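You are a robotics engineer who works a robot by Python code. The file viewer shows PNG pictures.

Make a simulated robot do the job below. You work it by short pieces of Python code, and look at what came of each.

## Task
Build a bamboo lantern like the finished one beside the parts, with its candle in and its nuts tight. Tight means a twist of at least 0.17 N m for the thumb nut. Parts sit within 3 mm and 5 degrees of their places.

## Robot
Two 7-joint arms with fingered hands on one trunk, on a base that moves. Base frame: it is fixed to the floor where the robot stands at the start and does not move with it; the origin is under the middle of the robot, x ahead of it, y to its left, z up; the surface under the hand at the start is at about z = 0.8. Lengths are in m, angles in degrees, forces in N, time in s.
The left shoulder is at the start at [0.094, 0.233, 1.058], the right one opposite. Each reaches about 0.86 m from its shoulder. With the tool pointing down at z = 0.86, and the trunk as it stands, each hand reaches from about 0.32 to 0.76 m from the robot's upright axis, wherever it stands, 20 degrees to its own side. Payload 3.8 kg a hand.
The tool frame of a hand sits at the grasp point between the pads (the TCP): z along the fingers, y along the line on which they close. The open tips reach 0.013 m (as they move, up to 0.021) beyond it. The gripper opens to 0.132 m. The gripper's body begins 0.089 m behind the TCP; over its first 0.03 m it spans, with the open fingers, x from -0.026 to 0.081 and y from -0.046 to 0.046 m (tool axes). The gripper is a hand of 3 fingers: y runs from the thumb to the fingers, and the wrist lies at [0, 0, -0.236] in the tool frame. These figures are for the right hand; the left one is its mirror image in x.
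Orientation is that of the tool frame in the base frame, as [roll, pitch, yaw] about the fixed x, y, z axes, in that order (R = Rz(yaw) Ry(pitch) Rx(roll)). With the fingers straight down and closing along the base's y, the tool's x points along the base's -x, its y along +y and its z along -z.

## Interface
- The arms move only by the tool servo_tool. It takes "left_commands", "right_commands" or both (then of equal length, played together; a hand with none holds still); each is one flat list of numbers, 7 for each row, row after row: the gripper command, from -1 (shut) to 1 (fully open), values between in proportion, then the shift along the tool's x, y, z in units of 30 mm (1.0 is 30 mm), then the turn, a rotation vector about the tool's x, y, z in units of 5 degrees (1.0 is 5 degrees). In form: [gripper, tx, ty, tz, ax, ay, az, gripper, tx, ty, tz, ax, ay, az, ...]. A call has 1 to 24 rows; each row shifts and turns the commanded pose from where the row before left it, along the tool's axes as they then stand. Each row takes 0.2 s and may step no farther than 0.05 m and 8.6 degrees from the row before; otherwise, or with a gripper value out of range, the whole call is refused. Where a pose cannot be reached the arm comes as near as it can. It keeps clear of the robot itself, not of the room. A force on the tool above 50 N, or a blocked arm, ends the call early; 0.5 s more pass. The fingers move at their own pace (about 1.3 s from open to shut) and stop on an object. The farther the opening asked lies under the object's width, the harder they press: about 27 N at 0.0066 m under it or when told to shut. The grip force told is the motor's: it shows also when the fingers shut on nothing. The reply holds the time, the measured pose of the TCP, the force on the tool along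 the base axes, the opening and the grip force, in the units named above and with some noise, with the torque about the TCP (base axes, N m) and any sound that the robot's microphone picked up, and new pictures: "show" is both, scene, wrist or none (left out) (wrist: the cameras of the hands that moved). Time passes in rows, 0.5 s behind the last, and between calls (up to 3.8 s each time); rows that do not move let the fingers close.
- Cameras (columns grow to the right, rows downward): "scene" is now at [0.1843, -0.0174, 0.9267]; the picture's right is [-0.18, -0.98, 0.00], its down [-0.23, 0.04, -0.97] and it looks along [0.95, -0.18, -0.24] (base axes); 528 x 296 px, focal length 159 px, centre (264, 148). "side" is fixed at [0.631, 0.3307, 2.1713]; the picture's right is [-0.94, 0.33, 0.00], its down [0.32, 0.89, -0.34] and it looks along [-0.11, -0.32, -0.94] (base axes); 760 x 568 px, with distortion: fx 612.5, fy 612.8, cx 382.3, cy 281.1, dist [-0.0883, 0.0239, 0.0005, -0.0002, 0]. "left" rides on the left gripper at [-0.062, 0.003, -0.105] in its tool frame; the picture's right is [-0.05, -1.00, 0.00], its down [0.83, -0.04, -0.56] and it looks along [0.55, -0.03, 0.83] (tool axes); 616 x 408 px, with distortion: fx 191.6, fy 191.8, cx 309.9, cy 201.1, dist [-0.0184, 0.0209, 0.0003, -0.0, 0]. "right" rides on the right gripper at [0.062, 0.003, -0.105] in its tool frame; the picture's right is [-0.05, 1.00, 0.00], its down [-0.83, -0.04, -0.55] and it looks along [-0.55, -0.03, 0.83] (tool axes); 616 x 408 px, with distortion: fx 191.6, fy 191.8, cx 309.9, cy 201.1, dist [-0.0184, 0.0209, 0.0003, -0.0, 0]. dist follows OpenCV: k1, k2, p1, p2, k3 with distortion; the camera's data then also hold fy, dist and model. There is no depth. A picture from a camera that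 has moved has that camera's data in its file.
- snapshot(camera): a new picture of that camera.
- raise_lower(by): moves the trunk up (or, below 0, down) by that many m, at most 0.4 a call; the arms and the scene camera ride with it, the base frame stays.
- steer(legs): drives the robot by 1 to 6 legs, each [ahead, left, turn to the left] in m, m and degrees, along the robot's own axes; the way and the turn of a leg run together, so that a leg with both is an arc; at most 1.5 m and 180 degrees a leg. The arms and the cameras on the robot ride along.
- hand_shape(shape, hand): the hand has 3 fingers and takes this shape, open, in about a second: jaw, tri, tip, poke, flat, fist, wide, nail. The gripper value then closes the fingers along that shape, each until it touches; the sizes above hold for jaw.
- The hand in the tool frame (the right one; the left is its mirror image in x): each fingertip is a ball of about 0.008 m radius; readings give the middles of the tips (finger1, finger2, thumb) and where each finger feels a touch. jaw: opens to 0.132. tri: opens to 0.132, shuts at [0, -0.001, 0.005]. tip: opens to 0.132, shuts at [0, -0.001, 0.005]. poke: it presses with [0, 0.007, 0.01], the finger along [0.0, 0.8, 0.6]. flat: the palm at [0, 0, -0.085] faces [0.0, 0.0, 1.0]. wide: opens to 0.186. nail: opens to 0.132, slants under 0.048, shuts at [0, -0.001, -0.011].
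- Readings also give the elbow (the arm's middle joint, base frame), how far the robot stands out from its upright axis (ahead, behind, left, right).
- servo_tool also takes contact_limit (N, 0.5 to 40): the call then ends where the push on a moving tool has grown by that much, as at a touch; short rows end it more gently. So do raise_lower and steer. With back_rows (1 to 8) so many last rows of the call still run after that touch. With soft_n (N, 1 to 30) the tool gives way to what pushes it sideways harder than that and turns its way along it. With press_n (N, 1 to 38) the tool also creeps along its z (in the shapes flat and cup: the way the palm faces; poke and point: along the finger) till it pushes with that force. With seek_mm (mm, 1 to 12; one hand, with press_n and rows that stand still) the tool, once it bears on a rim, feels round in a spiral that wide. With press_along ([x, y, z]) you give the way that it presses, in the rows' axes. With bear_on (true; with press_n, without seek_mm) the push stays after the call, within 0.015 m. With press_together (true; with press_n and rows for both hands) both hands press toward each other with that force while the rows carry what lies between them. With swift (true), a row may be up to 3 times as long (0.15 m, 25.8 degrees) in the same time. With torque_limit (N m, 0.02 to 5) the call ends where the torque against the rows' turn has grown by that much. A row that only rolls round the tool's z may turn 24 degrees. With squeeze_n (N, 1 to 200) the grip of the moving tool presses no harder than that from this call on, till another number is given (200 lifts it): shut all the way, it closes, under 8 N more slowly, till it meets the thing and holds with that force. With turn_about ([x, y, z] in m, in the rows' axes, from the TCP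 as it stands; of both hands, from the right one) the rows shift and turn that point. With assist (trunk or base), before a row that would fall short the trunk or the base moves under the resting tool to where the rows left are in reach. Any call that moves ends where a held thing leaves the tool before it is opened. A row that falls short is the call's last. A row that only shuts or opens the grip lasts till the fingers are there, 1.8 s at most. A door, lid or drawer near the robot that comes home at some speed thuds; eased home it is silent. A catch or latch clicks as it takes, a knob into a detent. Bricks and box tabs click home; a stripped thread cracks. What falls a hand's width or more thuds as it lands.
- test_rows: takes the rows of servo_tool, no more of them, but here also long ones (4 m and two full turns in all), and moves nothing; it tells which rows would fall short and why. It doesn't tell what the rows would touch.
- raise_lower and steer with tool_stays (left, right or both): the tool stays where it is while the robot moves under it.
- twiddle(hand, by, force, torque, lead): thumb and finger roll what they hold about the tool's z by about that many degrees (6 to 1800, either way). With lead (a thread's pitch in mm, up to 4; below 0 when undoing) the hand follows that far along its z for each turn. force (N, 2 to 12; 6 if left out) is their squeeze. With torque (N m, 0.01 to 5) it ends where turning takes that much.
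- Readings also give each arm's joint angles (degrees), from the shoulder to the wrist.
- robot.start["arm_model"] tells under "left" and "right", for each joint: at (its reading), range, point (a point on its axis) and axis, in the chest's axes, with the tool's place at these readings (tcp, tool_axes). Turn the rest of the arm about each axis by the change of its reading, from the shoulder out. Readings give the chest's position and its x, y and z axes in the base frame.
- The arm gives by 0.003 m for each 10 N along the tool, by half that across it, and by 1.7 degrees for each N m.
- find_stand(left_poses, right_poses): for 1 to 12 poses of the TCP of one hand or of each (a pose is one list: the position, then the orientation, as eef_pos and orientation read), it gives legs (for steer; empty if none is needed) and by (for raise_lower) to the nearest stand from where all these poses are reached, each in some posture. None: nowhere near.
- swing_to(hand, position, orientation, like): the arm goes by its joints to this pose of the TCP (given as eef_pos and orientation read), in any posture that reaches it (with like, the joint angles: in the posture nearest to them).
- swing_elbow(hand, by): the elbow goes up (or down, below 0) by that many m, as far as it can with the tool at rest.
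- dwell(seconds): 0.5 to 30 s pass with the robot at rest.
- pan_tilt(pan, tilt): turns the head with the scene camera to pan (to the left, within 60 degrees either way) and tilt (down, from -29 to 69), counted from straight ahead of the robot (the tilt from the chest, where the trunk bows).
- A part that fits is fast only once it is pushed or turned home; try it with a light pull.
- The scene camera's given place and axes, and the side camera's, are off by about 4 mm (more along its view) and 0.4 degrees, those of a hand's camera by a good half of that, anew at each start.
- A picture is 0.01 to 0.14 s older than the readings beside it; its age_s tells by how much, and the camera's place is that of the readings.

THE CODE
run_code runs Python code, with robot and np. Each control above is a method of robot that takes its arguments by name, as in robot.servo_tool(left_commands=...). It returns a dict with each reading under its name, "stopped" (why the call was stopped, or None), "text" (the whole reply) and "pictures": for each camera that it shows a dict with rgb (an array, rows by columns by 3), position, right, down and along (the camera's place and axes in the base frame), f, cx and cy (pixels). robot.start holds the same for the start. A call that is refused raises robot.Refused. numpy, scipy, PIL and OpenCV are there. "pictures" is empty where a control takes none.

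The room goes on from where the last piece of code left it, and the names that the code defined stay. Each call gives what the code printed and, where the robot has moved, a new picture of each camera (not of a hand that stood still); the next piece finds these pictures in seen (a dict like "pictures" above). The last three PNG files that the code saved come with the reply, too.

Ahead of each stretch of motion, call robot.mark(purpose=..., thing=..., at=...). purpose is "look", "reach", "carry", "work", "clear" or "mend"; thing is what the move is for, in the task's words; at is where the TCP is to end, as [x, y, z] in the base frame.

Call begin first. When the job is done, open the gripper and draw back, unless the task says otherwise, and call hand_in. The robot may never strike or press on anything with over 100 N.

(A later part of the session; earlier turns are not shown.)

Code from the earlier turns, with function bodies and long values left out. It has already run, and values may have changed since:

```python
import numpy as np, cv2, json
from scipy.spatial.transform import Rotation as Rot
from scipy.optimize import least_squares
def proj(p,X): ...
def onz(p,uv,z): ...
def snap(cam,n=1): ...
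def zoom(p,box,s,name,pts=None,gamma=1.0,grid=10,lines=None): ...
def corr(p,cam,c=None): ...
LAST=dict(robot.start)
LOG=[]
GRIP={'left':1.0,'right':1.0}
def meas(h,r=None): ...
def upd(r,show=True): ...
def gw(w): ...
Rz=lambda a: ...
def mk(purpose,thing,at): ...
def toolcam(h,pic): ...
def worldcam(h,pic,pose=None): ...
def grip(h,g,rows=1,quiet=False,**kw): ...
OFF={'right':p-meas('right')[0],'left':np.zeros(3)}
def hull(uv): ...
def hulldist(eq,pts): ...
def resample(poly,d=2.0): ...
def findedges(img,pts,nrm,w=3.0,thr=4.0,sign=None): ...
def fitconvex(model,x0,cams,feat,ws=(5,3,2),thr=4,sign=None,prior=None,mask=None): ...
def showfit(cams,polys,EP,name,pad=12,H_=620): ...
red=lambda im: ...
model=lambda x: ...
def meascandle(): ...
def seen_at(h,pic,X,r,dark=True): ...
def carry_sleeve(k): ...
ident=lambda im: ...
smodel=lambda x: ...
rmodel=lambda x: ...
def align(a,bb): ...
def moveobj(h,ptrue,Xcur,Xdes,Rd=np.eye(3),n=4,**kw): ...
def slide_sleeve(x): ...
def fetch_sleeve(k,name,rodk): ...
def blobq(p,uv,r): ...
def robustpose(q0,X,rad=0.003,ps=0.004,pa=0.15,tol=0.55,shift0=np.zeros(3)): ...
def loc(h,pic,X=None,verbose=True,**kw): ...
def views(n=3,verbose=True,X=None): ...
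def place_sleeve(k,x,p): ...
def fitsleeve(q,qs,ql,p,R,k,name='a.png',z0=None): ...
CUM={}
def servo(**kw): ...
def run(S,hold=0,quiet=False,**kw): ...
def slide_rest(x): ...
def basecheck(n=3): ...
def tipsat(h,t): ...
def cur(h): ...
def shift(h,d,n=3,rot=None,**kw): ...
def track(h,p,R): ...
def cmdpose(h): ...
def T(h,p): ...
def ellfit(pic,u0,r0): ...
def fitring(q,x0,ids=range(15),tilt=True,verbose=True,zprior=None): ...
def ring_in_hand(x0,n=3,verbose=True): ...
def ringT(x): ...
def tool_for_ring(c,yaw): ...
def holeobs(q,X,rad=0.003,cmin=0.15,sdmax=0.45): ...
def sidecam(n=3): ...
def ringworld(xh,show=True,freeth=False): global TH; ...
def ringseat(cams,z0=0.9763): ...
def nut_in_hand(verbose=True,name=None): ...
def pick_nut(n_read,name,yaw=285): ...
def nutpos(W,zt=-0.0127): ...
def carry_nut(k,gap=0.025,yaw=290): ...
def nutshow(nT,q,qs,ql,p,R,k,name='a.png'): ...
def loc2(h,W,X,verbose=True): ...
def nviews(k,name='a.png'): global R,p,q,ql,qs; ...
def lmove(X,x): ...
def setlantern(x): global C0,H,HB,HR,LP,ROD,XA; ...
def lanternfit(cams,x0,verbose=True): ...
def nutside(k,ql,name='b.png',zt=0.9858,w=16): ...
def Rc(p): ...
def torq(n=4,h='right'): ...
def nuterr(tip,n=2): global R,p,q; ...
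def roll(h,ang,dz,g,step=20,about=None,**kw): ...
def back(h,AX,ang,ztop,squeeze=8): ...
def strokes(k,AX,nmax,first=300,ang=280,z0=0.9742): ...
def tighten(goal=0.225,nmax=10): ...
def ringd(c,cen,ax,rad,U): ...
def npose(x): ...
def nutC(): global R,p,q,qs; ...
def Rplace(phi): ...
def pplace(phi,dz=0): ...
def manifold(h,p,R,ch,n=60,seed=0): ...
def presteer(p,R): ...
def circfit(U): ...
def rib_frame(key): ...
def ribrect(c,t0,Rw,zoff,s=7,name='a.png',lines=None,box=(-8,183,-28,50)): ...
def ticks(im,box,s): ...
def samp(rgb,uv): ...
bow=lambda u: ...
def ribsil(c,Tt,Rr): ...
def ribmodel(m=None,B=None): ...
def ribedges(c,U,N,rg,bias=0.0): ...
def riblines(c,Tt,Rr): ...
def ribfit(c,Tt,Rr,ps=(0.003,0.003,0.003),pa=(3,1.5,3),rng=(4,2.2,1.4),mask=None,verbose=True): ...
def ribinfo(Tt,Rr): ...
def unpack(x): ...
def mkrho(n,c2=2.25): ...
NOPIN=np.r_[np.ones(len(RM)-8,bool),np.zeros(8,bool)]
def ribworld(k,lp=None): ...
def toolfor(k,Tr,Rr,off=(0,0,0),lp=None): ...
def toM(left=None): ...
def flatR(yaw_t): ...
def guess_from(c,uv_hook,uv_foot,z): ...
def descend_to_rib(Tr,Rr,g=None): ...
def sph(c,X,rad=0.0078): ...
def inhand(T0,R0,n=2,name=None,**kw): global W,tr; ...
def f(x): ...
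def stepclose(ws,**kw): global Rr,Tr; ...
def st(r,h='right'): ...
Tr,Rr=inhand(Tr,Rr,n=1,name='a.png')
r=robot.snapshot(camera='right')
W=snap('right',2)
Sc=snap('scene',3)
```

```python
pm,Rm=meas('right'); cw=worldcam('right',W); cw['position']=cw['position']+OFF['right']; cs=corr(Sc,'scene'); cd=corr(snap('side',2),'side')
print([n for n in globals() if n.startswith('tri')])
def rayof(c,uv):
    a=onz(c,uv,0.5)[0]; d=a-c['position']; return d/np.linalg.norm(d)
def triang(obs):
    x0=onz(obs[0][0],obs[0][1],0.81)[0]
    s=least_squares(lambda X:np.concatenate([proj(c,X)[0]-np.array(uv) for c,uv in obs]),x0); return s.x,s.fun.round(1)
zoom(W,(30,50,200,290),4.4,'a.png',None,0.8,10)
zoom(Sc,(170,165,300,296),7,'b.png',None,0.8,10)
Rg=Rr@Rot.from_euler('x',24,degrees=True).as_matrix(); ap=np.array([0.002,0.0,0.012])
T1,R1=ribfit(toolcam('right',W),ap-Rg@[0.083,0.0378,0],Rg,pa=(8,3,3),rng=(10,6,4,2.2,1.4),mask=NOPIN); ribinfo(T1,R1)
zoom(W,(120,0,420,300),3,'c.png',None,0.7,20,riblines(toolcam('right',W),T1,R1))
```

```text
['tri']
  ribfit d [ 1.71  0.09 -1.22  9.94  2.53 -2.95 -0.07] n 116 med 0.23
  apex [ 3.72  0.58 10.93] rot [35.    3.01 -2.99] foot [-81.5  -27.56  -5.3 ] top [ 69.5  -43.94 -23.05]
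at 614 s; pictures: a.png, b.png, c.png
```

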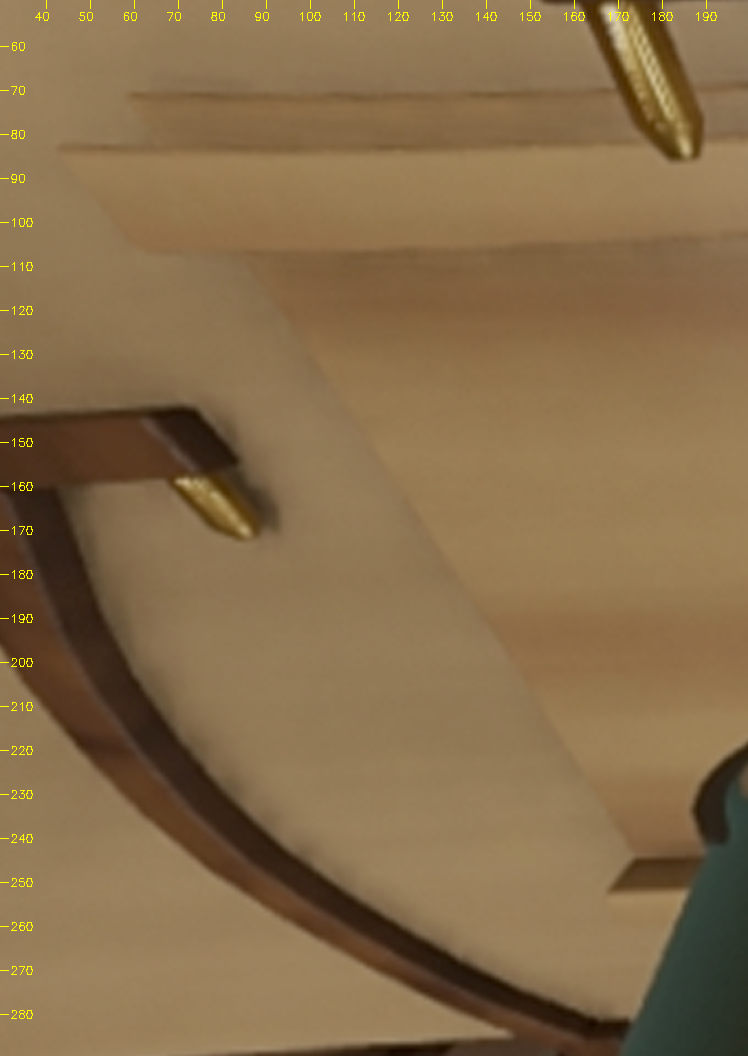

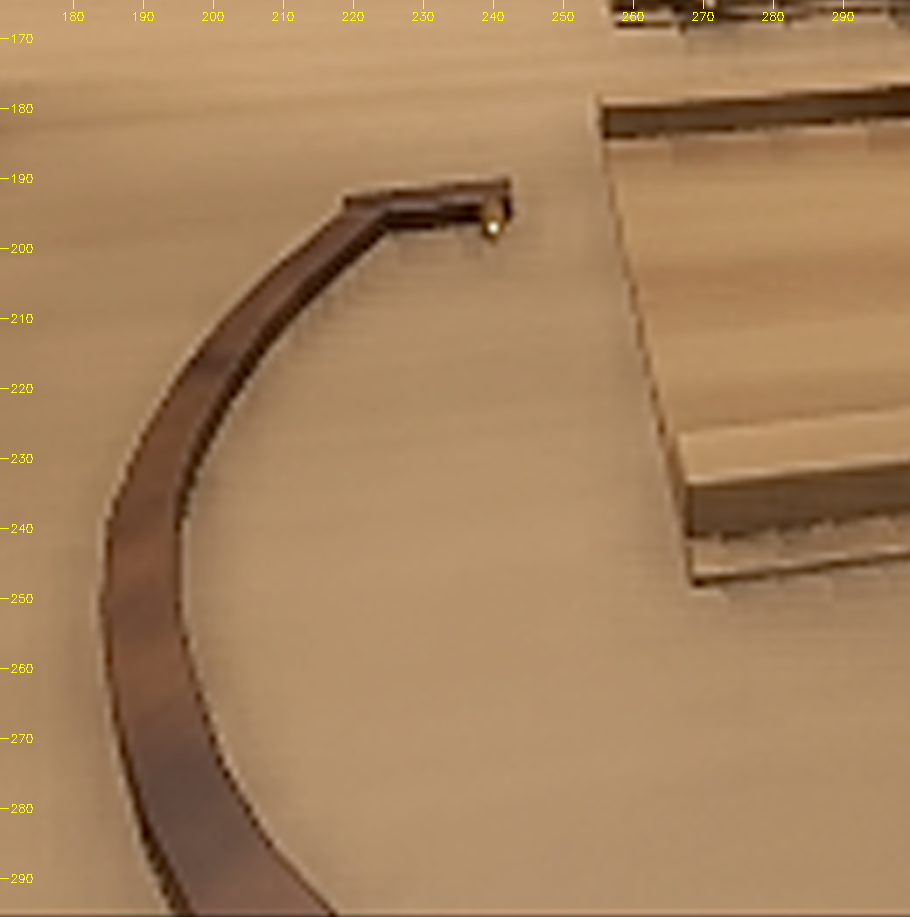

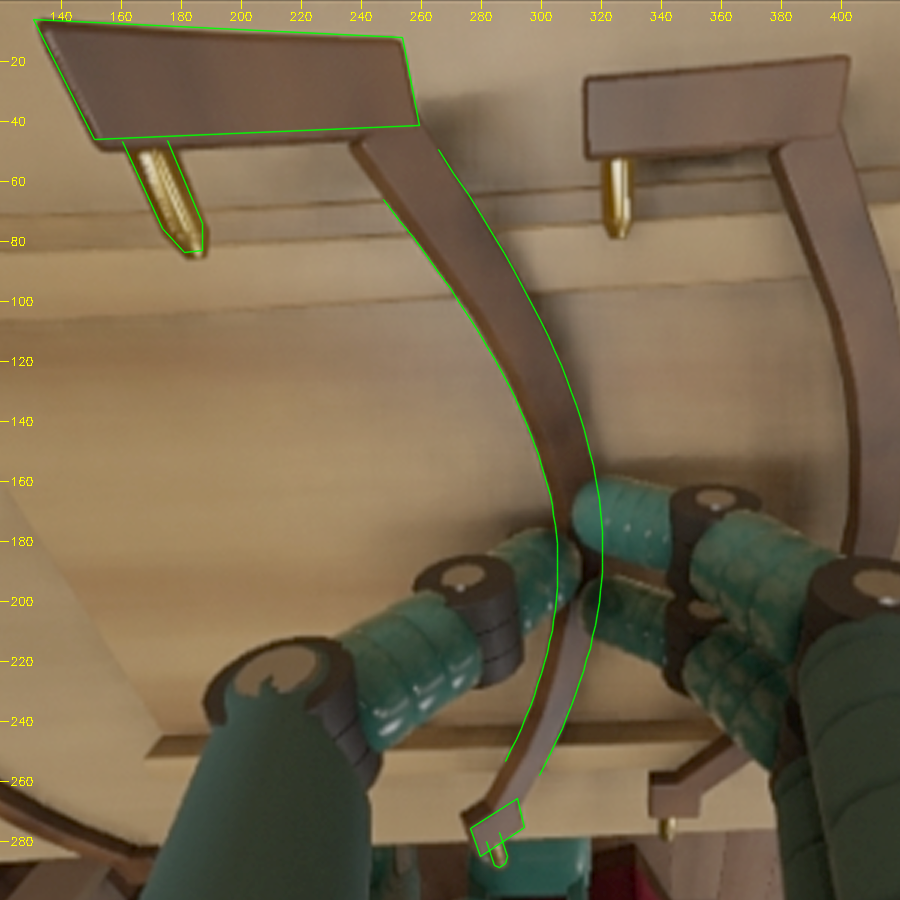

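```python
print('far rail inner top',triang([(cw,(61,106.5)),(cs,(255.3,179.8))]))
print('near rail inner top',triang([(cw,(168,251.8)),(cs,(266.3,226.6))]))
print('N0 pin tip',triang([(cw,(87.5,170.5)),(cs,(240,197))]))
# rail height from the hand camera alone: inner face of the near rail, top (168,251.8) and bottom (173.3,244.2)
for zt in (0.8135,0.8145,0.8155,0.8165):
    a=onz(cw,(168,251.8),zt)[0]
    best=min(np.arange(0.798,0.812,0.0001),key=lambda z:np.linalg.norm(proj(cw,np.r_[a[:2],z])[0]-[173.3,244.2])); 
    b=onz(cs,(267.3,233.6),zt)[0]; bs=min(np.arange(0.798,0.812,0.0001),key=lambda z:np.linalg.norm(proj(cs,np.r_[b[:2],z])[0]-[268,241.3]))
    b2=onz(cs,(255.3,179.8),zt)[0]; bs2=min(np.arange(0.798,0.812,0.0001),key=lambda z:np.linalg.norm(proj(cs,np.r_[b2[:2],z])[0]-[255.6,184.4]))
    print(zt,round(best,4),round(bs,4),round(bs2,4),a.round(4),b.round(4),b2.round(4))
print(pm+OFF['right'])
```

```text
far rail inner top (array([ 0.4382, -0.127 ,  0.8136]), array([-0. ,  0. ,  0.1,  0.1]))
near rail inner top (array([ 0.328 , -0.1239,  0.8137]), array([-0.4, -0.1,  0.5,  0.3]))
N0 pin tip (array([ 0.401 , -0.1012,  0.8051]), array([-0.4,  0.1,  1. ,  1. ]))
0.8135 0.8053 0.8047 0.8051 [ 0.3276 -0.1239  0.8135] [ 0.3194 -0.1227  0.8135] [ 0.439  -0.1269  0.8135]
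0.8145 0.8063 0.8058 0.8062 [ 0.3287 -0.1251  0.8145] [ 0.3183 -0.1225  0.8145] [ 0.4369 -0.1267  0.8145]
0.8155 0.8074 0.8068 0.8072 [ 0.3297 -0.1263  0.8155] [ 0.3172 -0.1222  0.8155] [ 0.4348 -0.1264  0.8155]
0.8165 0.8085 0.8079 0.8083 [ 0.3307 -0.1275  0.8165] [ 0.3162 -0.122   0.8165] [ 0.4326 -0.1261  0.8165]
[ 0.3828 -0.2521  0.8219]
at 614 s; pictures: none, as the robot has not moved
```

```python
pc,Rcm,_=cur('right'); mk('mend','second rib',pc+[0,0,0.010])
S={'right':[(pc+[0,0,0.004],Rcm,GRIP['right']),(pc+[0,0,0.008],Rcm,GRIP['right']),(pc+[0,0,0.011],Rcm,gw(0.012)),(pc+[0,0,0.012],Rcm,gw(0.017)),(pc+[0,0,0.012],Rcm,gw(0.017))]}
r=run(S); st(r)
Rg=Rz(-0.9); ap=np.array([0.002,0.0,0.0155])
Tr,Rr=inhand(ap-Rg@[0.083,0.0378,0],Rg,2,'a.png',pa=(4,2,4),rng=(10,6,4,2.2,1.4),ps=(0.005,0.005,0.003))
```

```text
t 615.3 stopped: None
  right [0.3851, -0.2497, 0.8317] [-179.8, 0.0, -2.1] F [-0.8, -0.4, 0.3] T [0.0, -0.02, 0.03] w 0.0175 g 0.0 q [113.6, 76.5, -80.2, 134.4, -85.1, 80.7, -4.5]
  | right joints allow a turn about the tool's z of: [170.0, -160.0]
615.3 w 0.0175 g 0.0 F [-0.8, -0.4, 0.3] [[12.3, 16.5, 4.2], [-12.0, 16.0, 5.0], [0.2, -18.4, 4.1]] touch None
  fit n 138 med 0.22  apex [ 3.65 -0.45 14.01] rot [-0.58 -0.52 -3.25] foot [-81.36 -33.48  13.61] top [ 69.91 -55.9   15.17]
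at 615 s; pictures: scene, right, side, a.png
```

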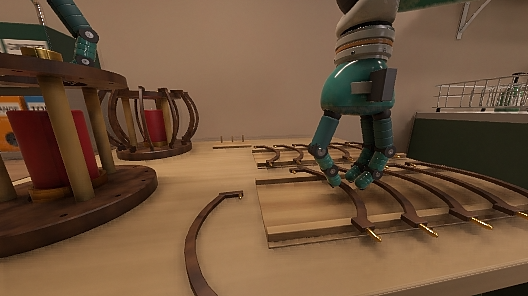

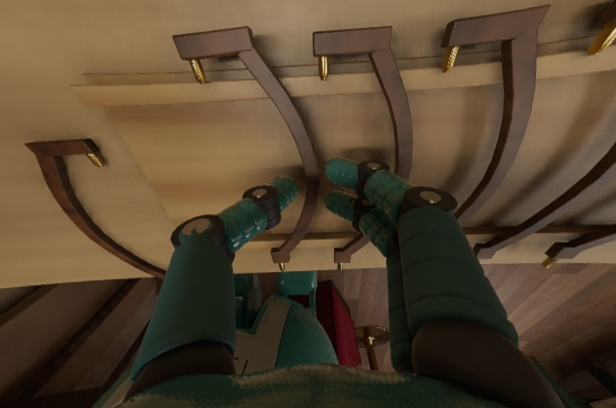

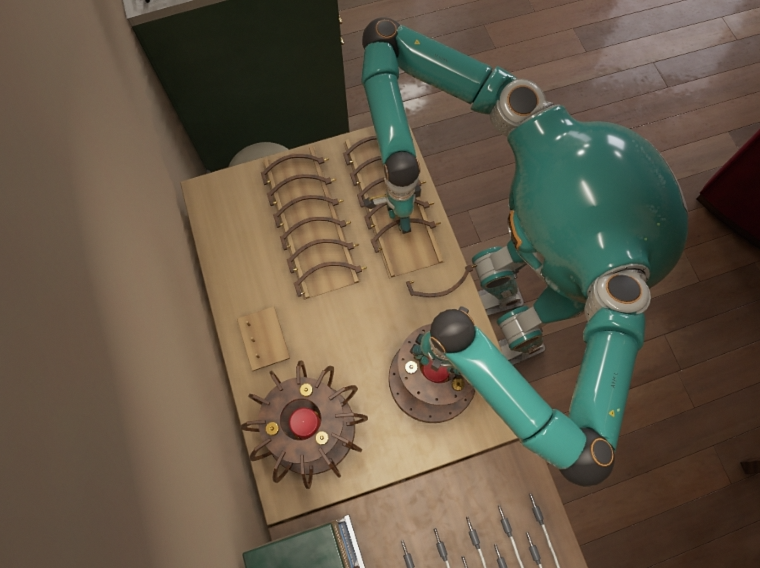

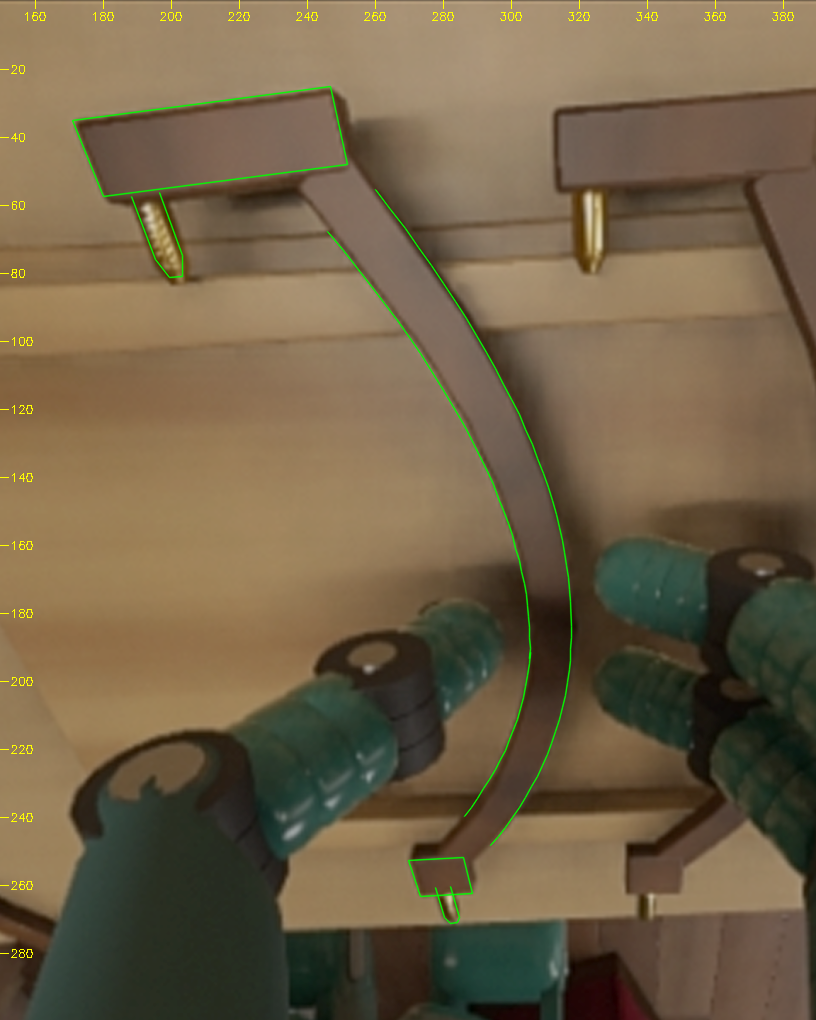

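```python
Rx=lambda a:Rot.from_euler('x',a,degrees=True).as_matrix()
Ry=lambda a:Rot.from_euler('y',a,degrees=True).as_matrix()
pc,Rcm,_=cur('right'); yaw=np.degrees(Rot.from_matrix(Rr).as_rotvec()[2]); Rn=Rcm@Rz(yaw)@Rx(-2.5); ap=Tr+Rr@[0.083,0.0378,0]
end=pc+Rcm@ap-Rn@np.array([-0.0015,-0.0008,0.002]); print(pc,end); 
mk('reach','second rib',np.r_[end[:2],0.818])
zs=[0.828,0.823,0.8205,0.819,0.818,0.817,0.816,0.815]
S={'right':[(np.r_[end[:2],z],Rn,GRIP['right']) for z in zs]}
r=run(S,contact_limit=3.5); st(r)
Rg=Rx(2.5); ap=np.array([-0.0015,0.0,0.0])
Tr,Rr=inhand(ap-Rg@[0.083,0.0378,0],Rg,2,'a.png',pa=(4,2,4),rng=(6,4,2.2,1.4),ps=(0.005,0.005,0.003))
Sc=snap('scene',3); zoom(Sc,(295,150,425,240),8,'b.png',None,0.7,20)
```

```text
[ 0.3861 -0.2481  0.828 ] [ 0.3912 -0.2485  0.816 ]
t 617.4 stopped: None
  right [0.3921, -0.2497, 0.8187] [177.5, 0.0, 1.1] F [-0.7, -0.1, -0.2] T [-0.01, -0.01, 0.01] w 0.0176 g 0.0 q [113.0, 73.2, -81.5, 132.5, -87.6, 82.6, -6.4]
  | right joints allow a turn about the tool's z of: [170.0, -160.0]
617.4 w 0.0176 g 0.0 F [-0.7, -0.1, -0.2] [[12.3, 16.5, 4.2], [-12.0, 16.0, 5.0], [0.2, -18.4, 4.1]] touch None
  fit n 134 med 0.21  apex [-3.36  0.52  1.49] rot [ 2.5  -0.27 -0.01] foot [-86.36 -37.23  -0.56] top [ 65.94 -51.05  -0.44]
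at 617 s; pictures: scene, right, side, a.png, b.png
```

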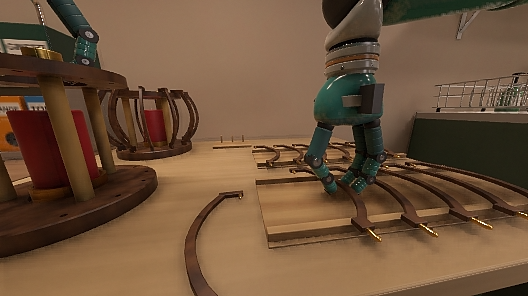

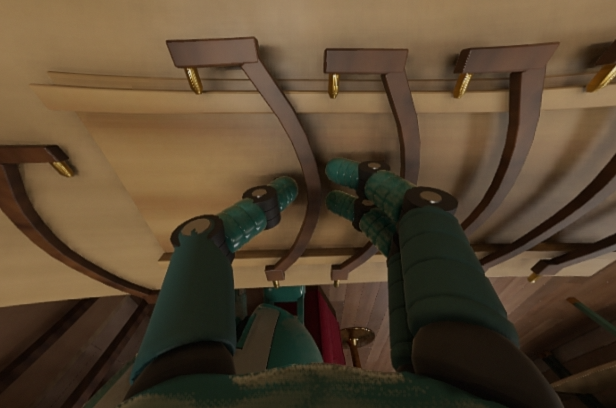

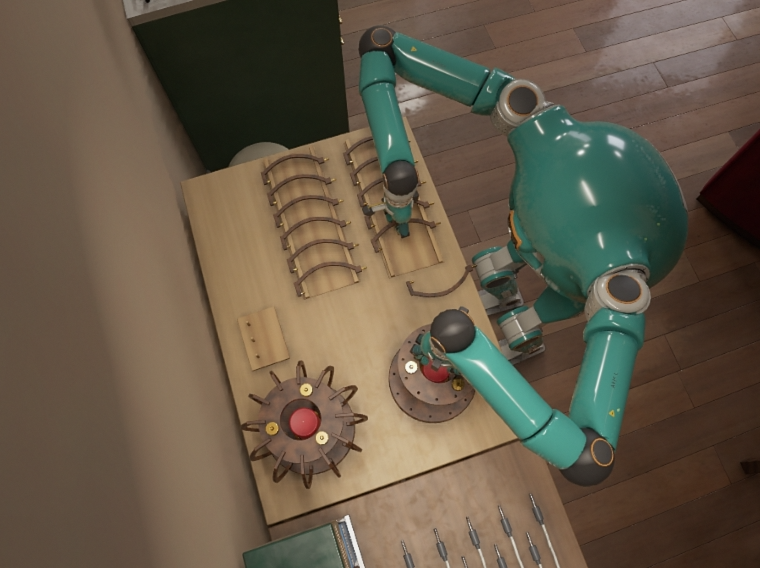

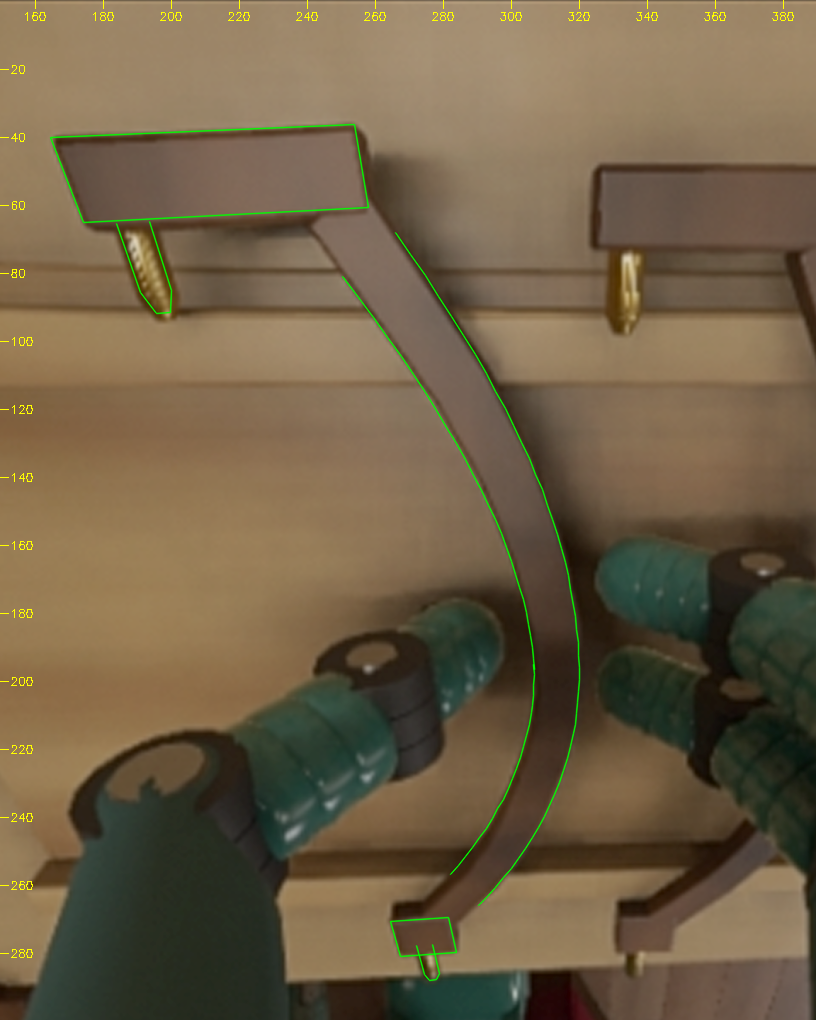

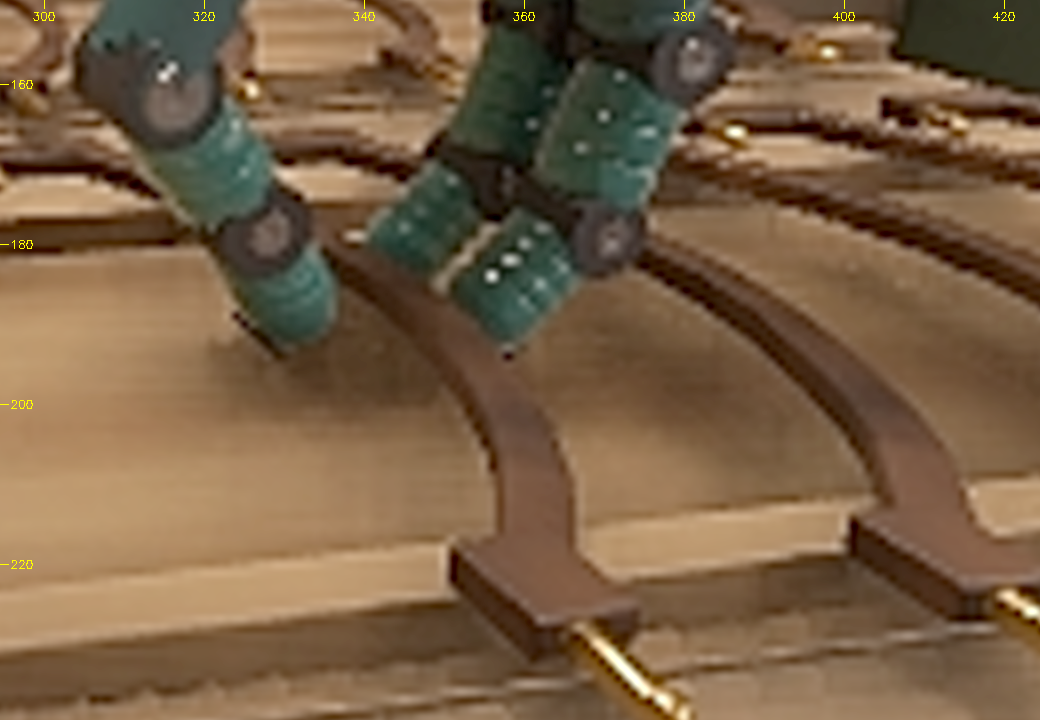

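```python
pc,Rcm,_=cur('right'); print(pc,cmdpose('right')[0])
r=run({'right':[(pc+[-0.0003*k,0,-0.001*k],Rcm,GRIP['right']) for k in range(1,5)]},contact_limit=3); st(r)
Tr,Rr=inhand(Tr-[0,0,0.002],Rr,2,None,pa=(4,2,4),rng=(6,4,2.2,1.4),ps=(0.005,0.005,0.003))
Sc=snap('scene',3); zoom(Sc,(295,150,425,240),8,'b.png',None,0.7,20)
```

```text
[ 0.3912 -0.2485  0.815 ] [ 0.3914 -0.2511  0.8189]
t 618.7 stopped: stopped in row 4 (right hand): the force on the tool changed by as much as was asked; the commanded pose now lies on the row's line, as far along as the tool got
  right [0.3916, -0.2511, 0.8194] [177.6, -0.2, 0.9] F [-1.0, -0.5, 1.4] T [0.02, 0.01, 0.03] w 0.0165 g 0.0 q [112.8, 73.5, -81.4, 132.7, -87.7, 82.5, -6.5]
  | right_touch: [-, -, [-0.0012, -0.0193, 0.0149]]
  | right joints allow a turn about the tool's z of: [170.0, -160.0]
  | stopped in row 4 (right hand): the force on the tool changed by as much as was asked; the commanded pose now lies on the row's line, as far along as the tool got
Traceback (most recent call last):
  File "code169", line 2, in <module>
    r=run({'right':[(pc+[-0.0003*k,0,-0.001*k],Rcm,GRIP['right']) for k in range(1,5)]},contact_limit=3); st(r)
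                                                                                                          ~~^^^
  File "code163", line 3, in st
    print(r['clock'],'w',r[h+'_gripper_width'],'g',r[h+'_finger_force'],'F',r[h+'_ft_force'],np.round(np.array(r[h+'_fingertips'])*1e3,1).tolist(),'touch',None if r.get(h+'_touch') is None else np.round(np.array(r[h+'_touch'],float)*1e3,1).tolist())
                                                                                                                                                                                                           ~~~~~~~~^^^^^^^^^^^^^^^^^^^^^
ValueError: setting an array element with a sequence. The requested array has an inhomogeneous shape after 1 dimensions. The detected shape was (3,) + inhomogeneous part.
at 619 s; pictures: scene, side
```

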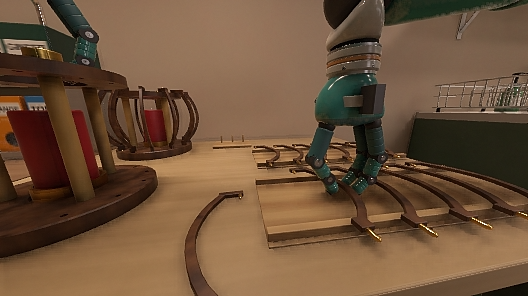

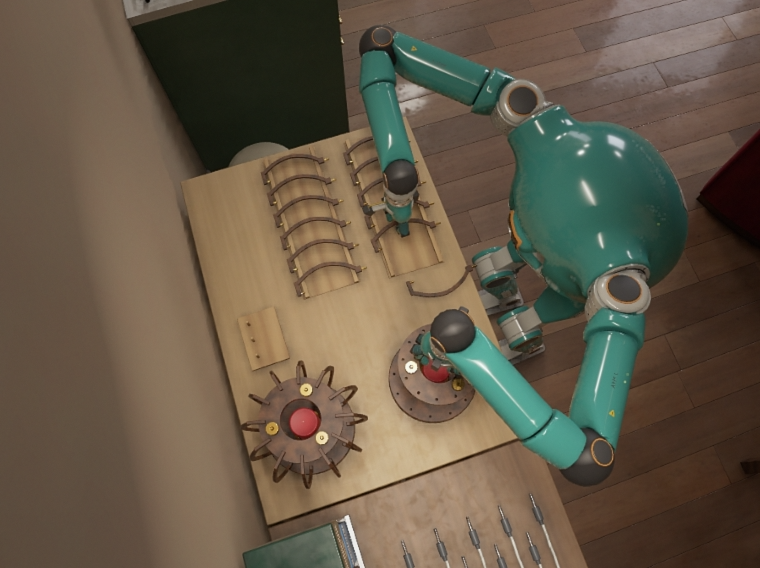

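```python
def st(r,h='right'):
    t=r.get(h+'_touch'); t=None if t is None else [None if (x is None or isinstance(x,str)) else np.round(np.array(x,float)*1e3,1).tolist() for x in t]
    print(r['clock'],r[h+'_eef_pos'],'w',r[h+'_gripper_width'],'g',r[h+'_finger_force'],'F',r[h+'_ft_force'],np.round(np.array(r[h+'_fingertips'])*1e3,1).tolist(),'touch',t)
st(LAST)
g0=GRIP['right']
r=upd(servo(right_commands=[g0,0,0,0,0,0,0]*3+[-1,0,0,0,0,0,0]*3,press_n=3,squeeze_n=5),False); GRIP['right']=-1; st(r); print(r['stopped'])
Tr,Rr=inhand(Tr,Rr,2,'a.png',pa=(5,2,4),rng=(6,4,2.2,1.4),ps=(0.005,0.005,0.003))
Sc=snap('scene',3); zoom(Sc,(295,150,425,240),8,'b.png',None,0.7,20)
```

```text
618.7 [0.3916, -0.2511, 0.8194] w 0.0165 g 0.0 F [-1.0, -0.5, 1.4] [[12.3, 16.5, 4.2], [-12.0, 16.0, 5.0], [0.9, -16.6, 4.5]] touch [None, None, [-1.2, -19.3, 14.9]]
620.5 [0.3922, -0.2511, 0.8184] w 0.0001 g 4.9 F [-0.9, 0.9, 4.7] [[11.7, 8.2, 6.2], [-11.9, 9.4, 5.8], [0.1, -7.9, 3.1]] touch [None, [-15.9, 6.9, 15.0], None]
None
  fit n 96 med 0.18  apex [-0.09  1.03  7.05] rot [ 7.6  -1.76 -3.48] foot [-85.1  -31.18  -0.18] top [ 66.04 -54.35   2.02]
at 621 s; pictures: scene, right, side, a.png, b.png
```

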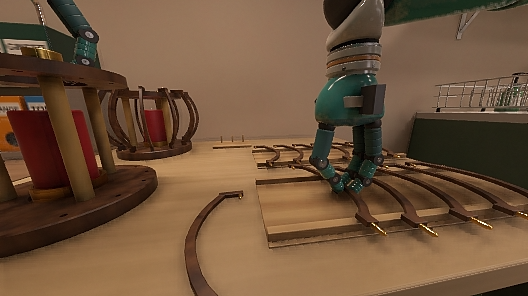

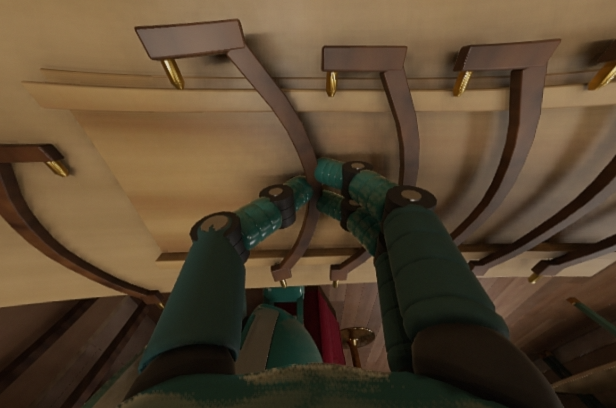

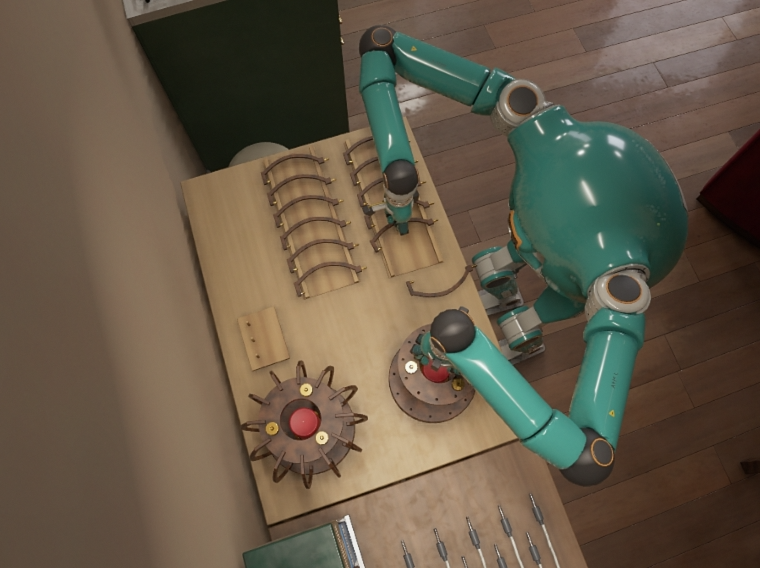

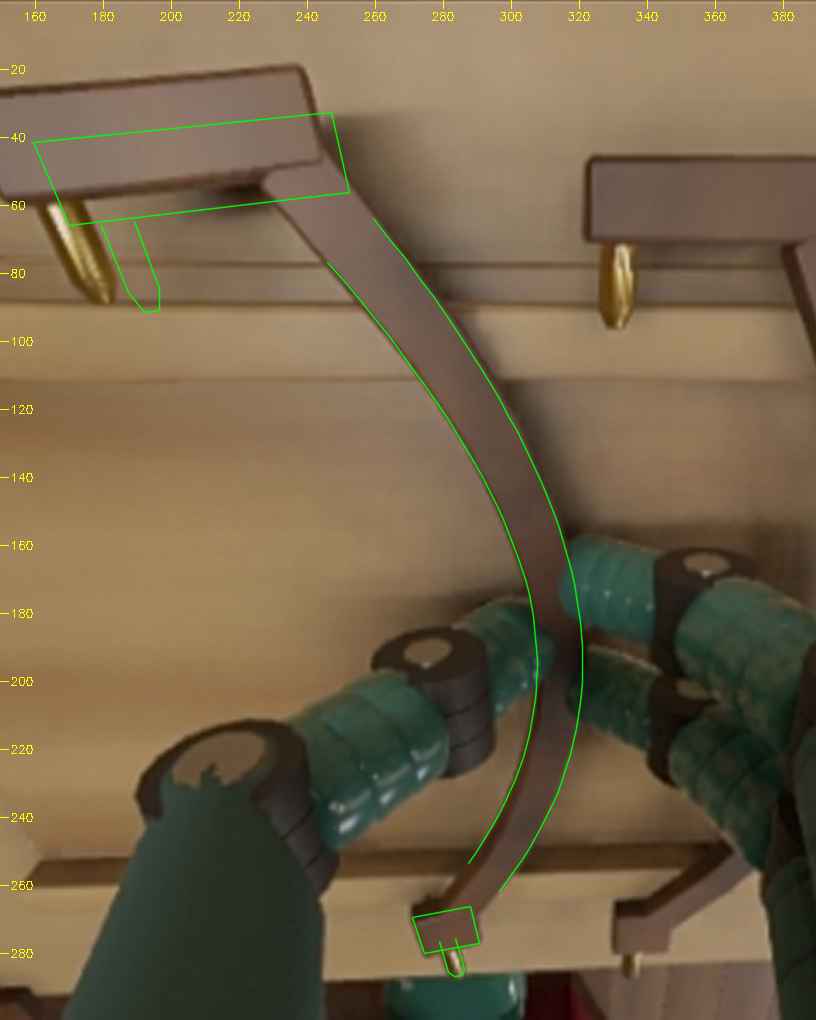

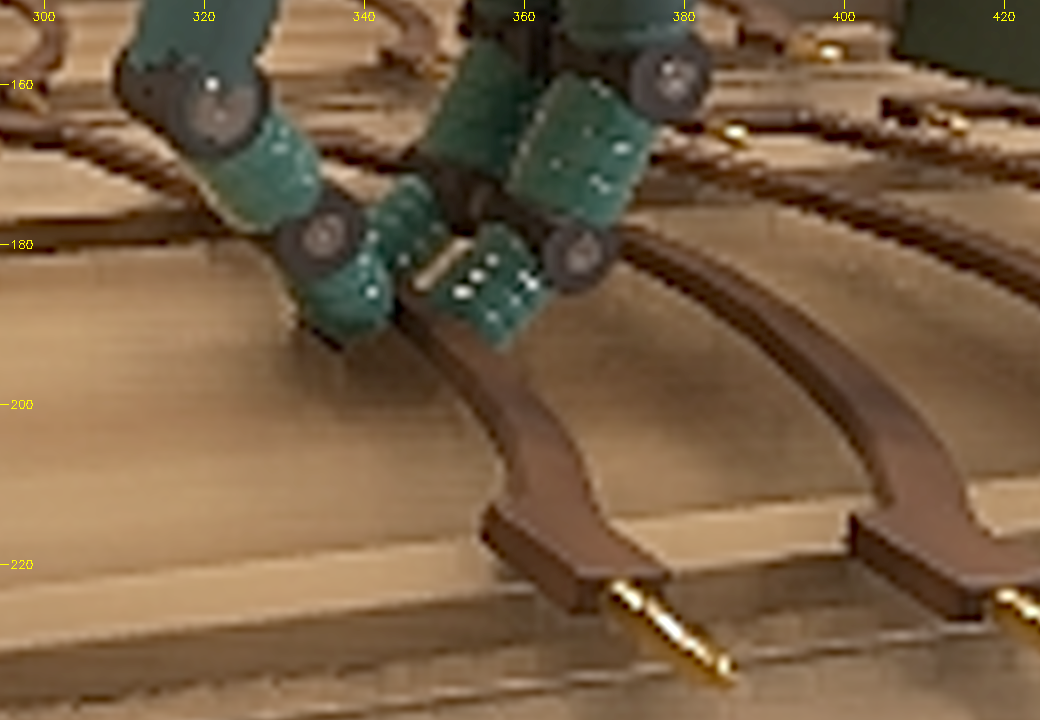

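```python
W=snap('right',3); tr=toolcam('right',W)
best=None
for rl in (10,15,20,25):
  for zz in (0.004,0.007):
    Rg=Rz(-4)@Rx(rl); ap=np.array([0.001,0.001,zz])
    T1,R1=ribfit(tr,ap-Rg@[0.083,0.0378,0],Rg,pa=(8,3,3),rng=(10,6,4,2.2,1.4),mask=NOPIN,verbose=False); print(ribfit.info,end=''); ribinfo(T1,R1)
    if best is None or ribfit.info[0]>best[0]: best=(ribfit.info[0],T1,R1)
T1,R1=best[1:]
tips=np.array(LAST['right_fingertips']); th=np.linspace(0,2*np.pi,40)
def ballline(c,X,r=0.008):
    v=X-c['position']; v/=np.linalg.norm(v); a=np.cross(v,[0,1,0.]); a/=np.linalg.norm(a); b=np.cross(v,a); return proj(c,X+r*(np.outer(np.cos(th),a)+np.outer(np.sin(th),b)))
zoom(W,(120,0,420,300),3,'a.png',None,0.7,20,riblines(tr,T1,R1))
zoom(W,(270,145,360,235),11,'b.png',None,0.55,10,[ballline(tr,X) for X in tips])
zoom(W,(270,145,360,235),11,'c.png',None,0.55,10)
```

```text
(np.int64(118), np.float64(0.23792380204485006))  apex [2.78 0.94 2.73] rot [11.96  1.3  -3.83] foot [-82.61 -30.64  -2.63] top [ 68.36 -53.86  -9.96]
(np.int64(118), np.float64(0.2328414723652499))  apex [2.78 0.94 2.74] rot [11.96  1.29 -3.84] foot [-82.61 -30.63  -2.63] top [ 68.36 -53.86  -9.95]
(np.int64(118), np.float64(0.22830418858786006))  apex [2.78 0.94 2.73] rot [11.97  1.29 -3.83] foot [-82.61 -30.64  -2.63] top [ 68.36 -53.86  -9.95]
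(np.int64(119), np.float64(0.23617108384093077))  apex [2.77 0.94 2.72] rot [11.94  1.3  -3.83] foot [-82.62 -30.65  -2.62] top [ 68.36 -53.86  -9.96]
(np.int64(118), np.float64(0.2339406864377171))  apex [2.77 0.95 2.72] rot [11.97  1.3  -3.83] foot [-82.62 -30.64  -2.63] top [ 68.36 -53.85  -9.97]
(np.int64(119), np.float64(0.2329485193447463))  apex [2.78 0.94 2.73] rot [11.97  1.3  -3.83] foot [-82.61 -30.65  -2.63] top [ 68.36 -53.86  -9.96]
(np.int64(119), np.float64(0.22706945861150107))  apex [2.77 0.94 2.7 ] rot [11.94  1.31 -3.82] foot [-82.62 -30.66  -2.63] top [ 68.36 -53.85  -9.98]
(np.int64(118), np.float64(0.23352343956095814))  apex [2.77 0.94 2.72] rot [11.96  1.31 -3.83] foot [-82.62 -30.65  -2.62] top [ 68.36 -53.85  -9.98]
at 621 s; pictures: a.png, b.png, c.png
```

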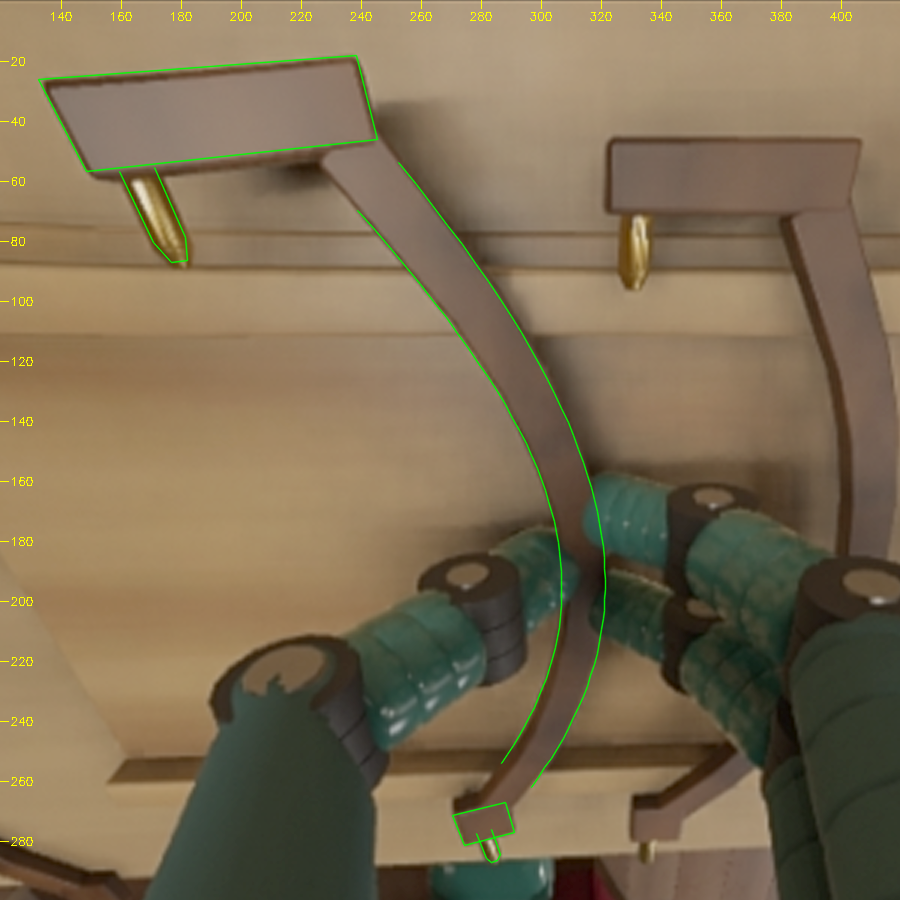

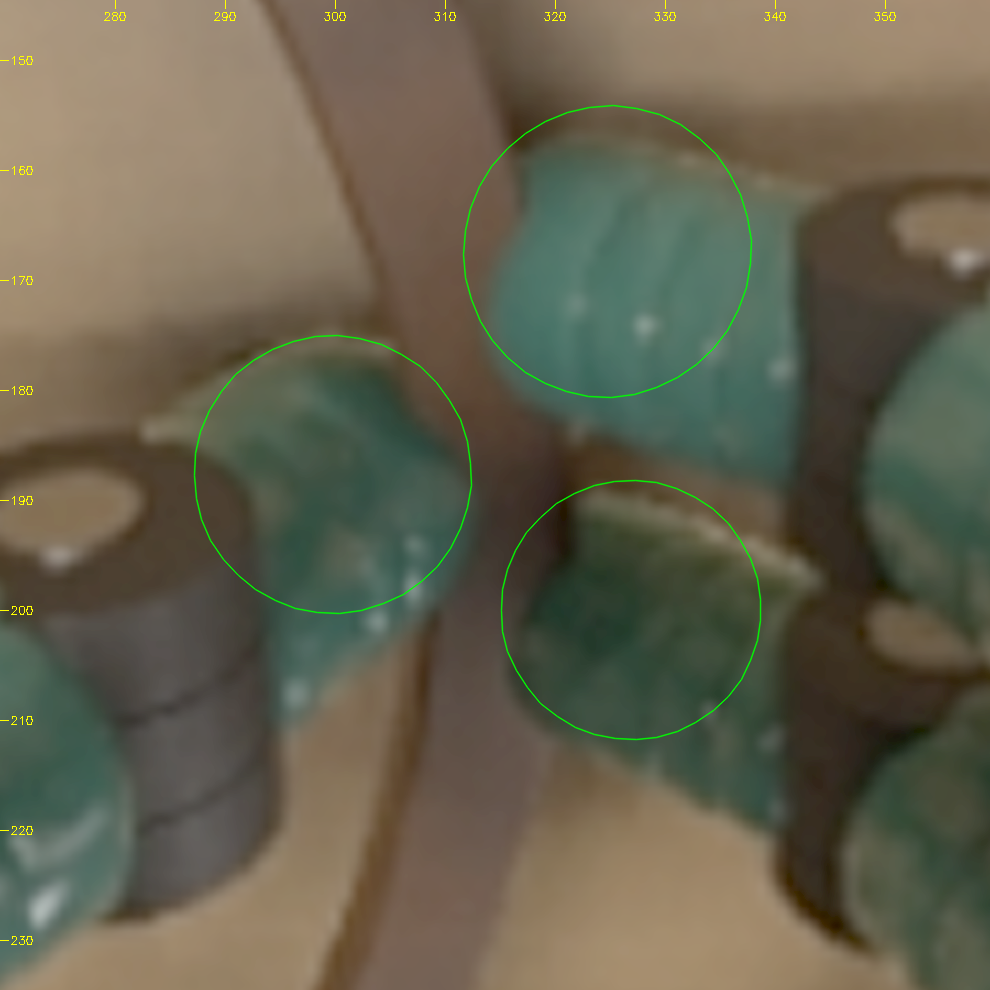

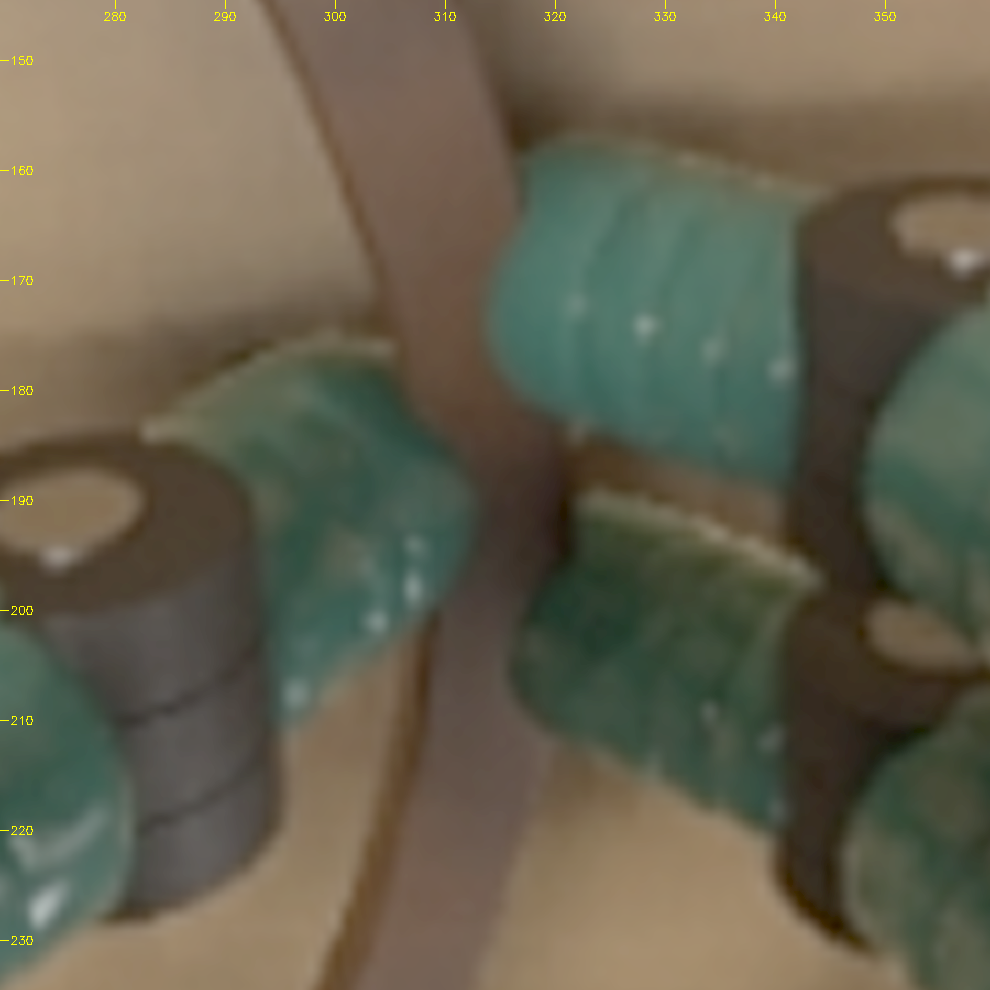

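```python
Tr,Rr=T1,R1
pm,Rm=meas('right'); CUM.pop('right',None); pc,Rcm,_=cur('right'); print(pm,pc)
mk('carry','second rib',pm+[0,0,0.006])
r=run({'right':[(pc+[0,0,0.003],Rcm,-1),(pc+[0,0,0.006],Rcm,-1)]},quiet=True); st(r); print(r['stopped'])
Tr,Rr=inhand(Tr,Rr,2,None,pa=(5,2,4),rng=(8,6,4,2.2,1.4),ps=(0.005,0.005,0.003))
zoom(W,(120,0,420,300),3,'a.png',None,0.7,20,riblines(tr,Tr,Rr))
zoom(W,(270,145,360,235),8,'b.png',None,0.55,10)
```

```text
[ 0.3922 -0.2511  0.8184] [ 0.392  -0.2509  0.8172]
621.4 [0.3923, -0.2517, 0.8242] w 0.0001 g 4.6 F [1.2, -0.9, 0.8] [[12.0, 4.2, 3.6], [-11.8, 2.9, 4.2], [-0.8, -3.4, 2.2]] touch [[11.1, 2.7, 10.4], None, [2.5, -2.1, 7.8]]
None
  fit n 95 med 0.18  apex [ 4.72  0.21 11.38] rot [33.79  4.18 -6.69] foot [-82.46 -23.59  -0.95] top [ 66.64 -48.5  -24.08]
at 622 s; pictures: scene, right, side, a.png, b.png
```

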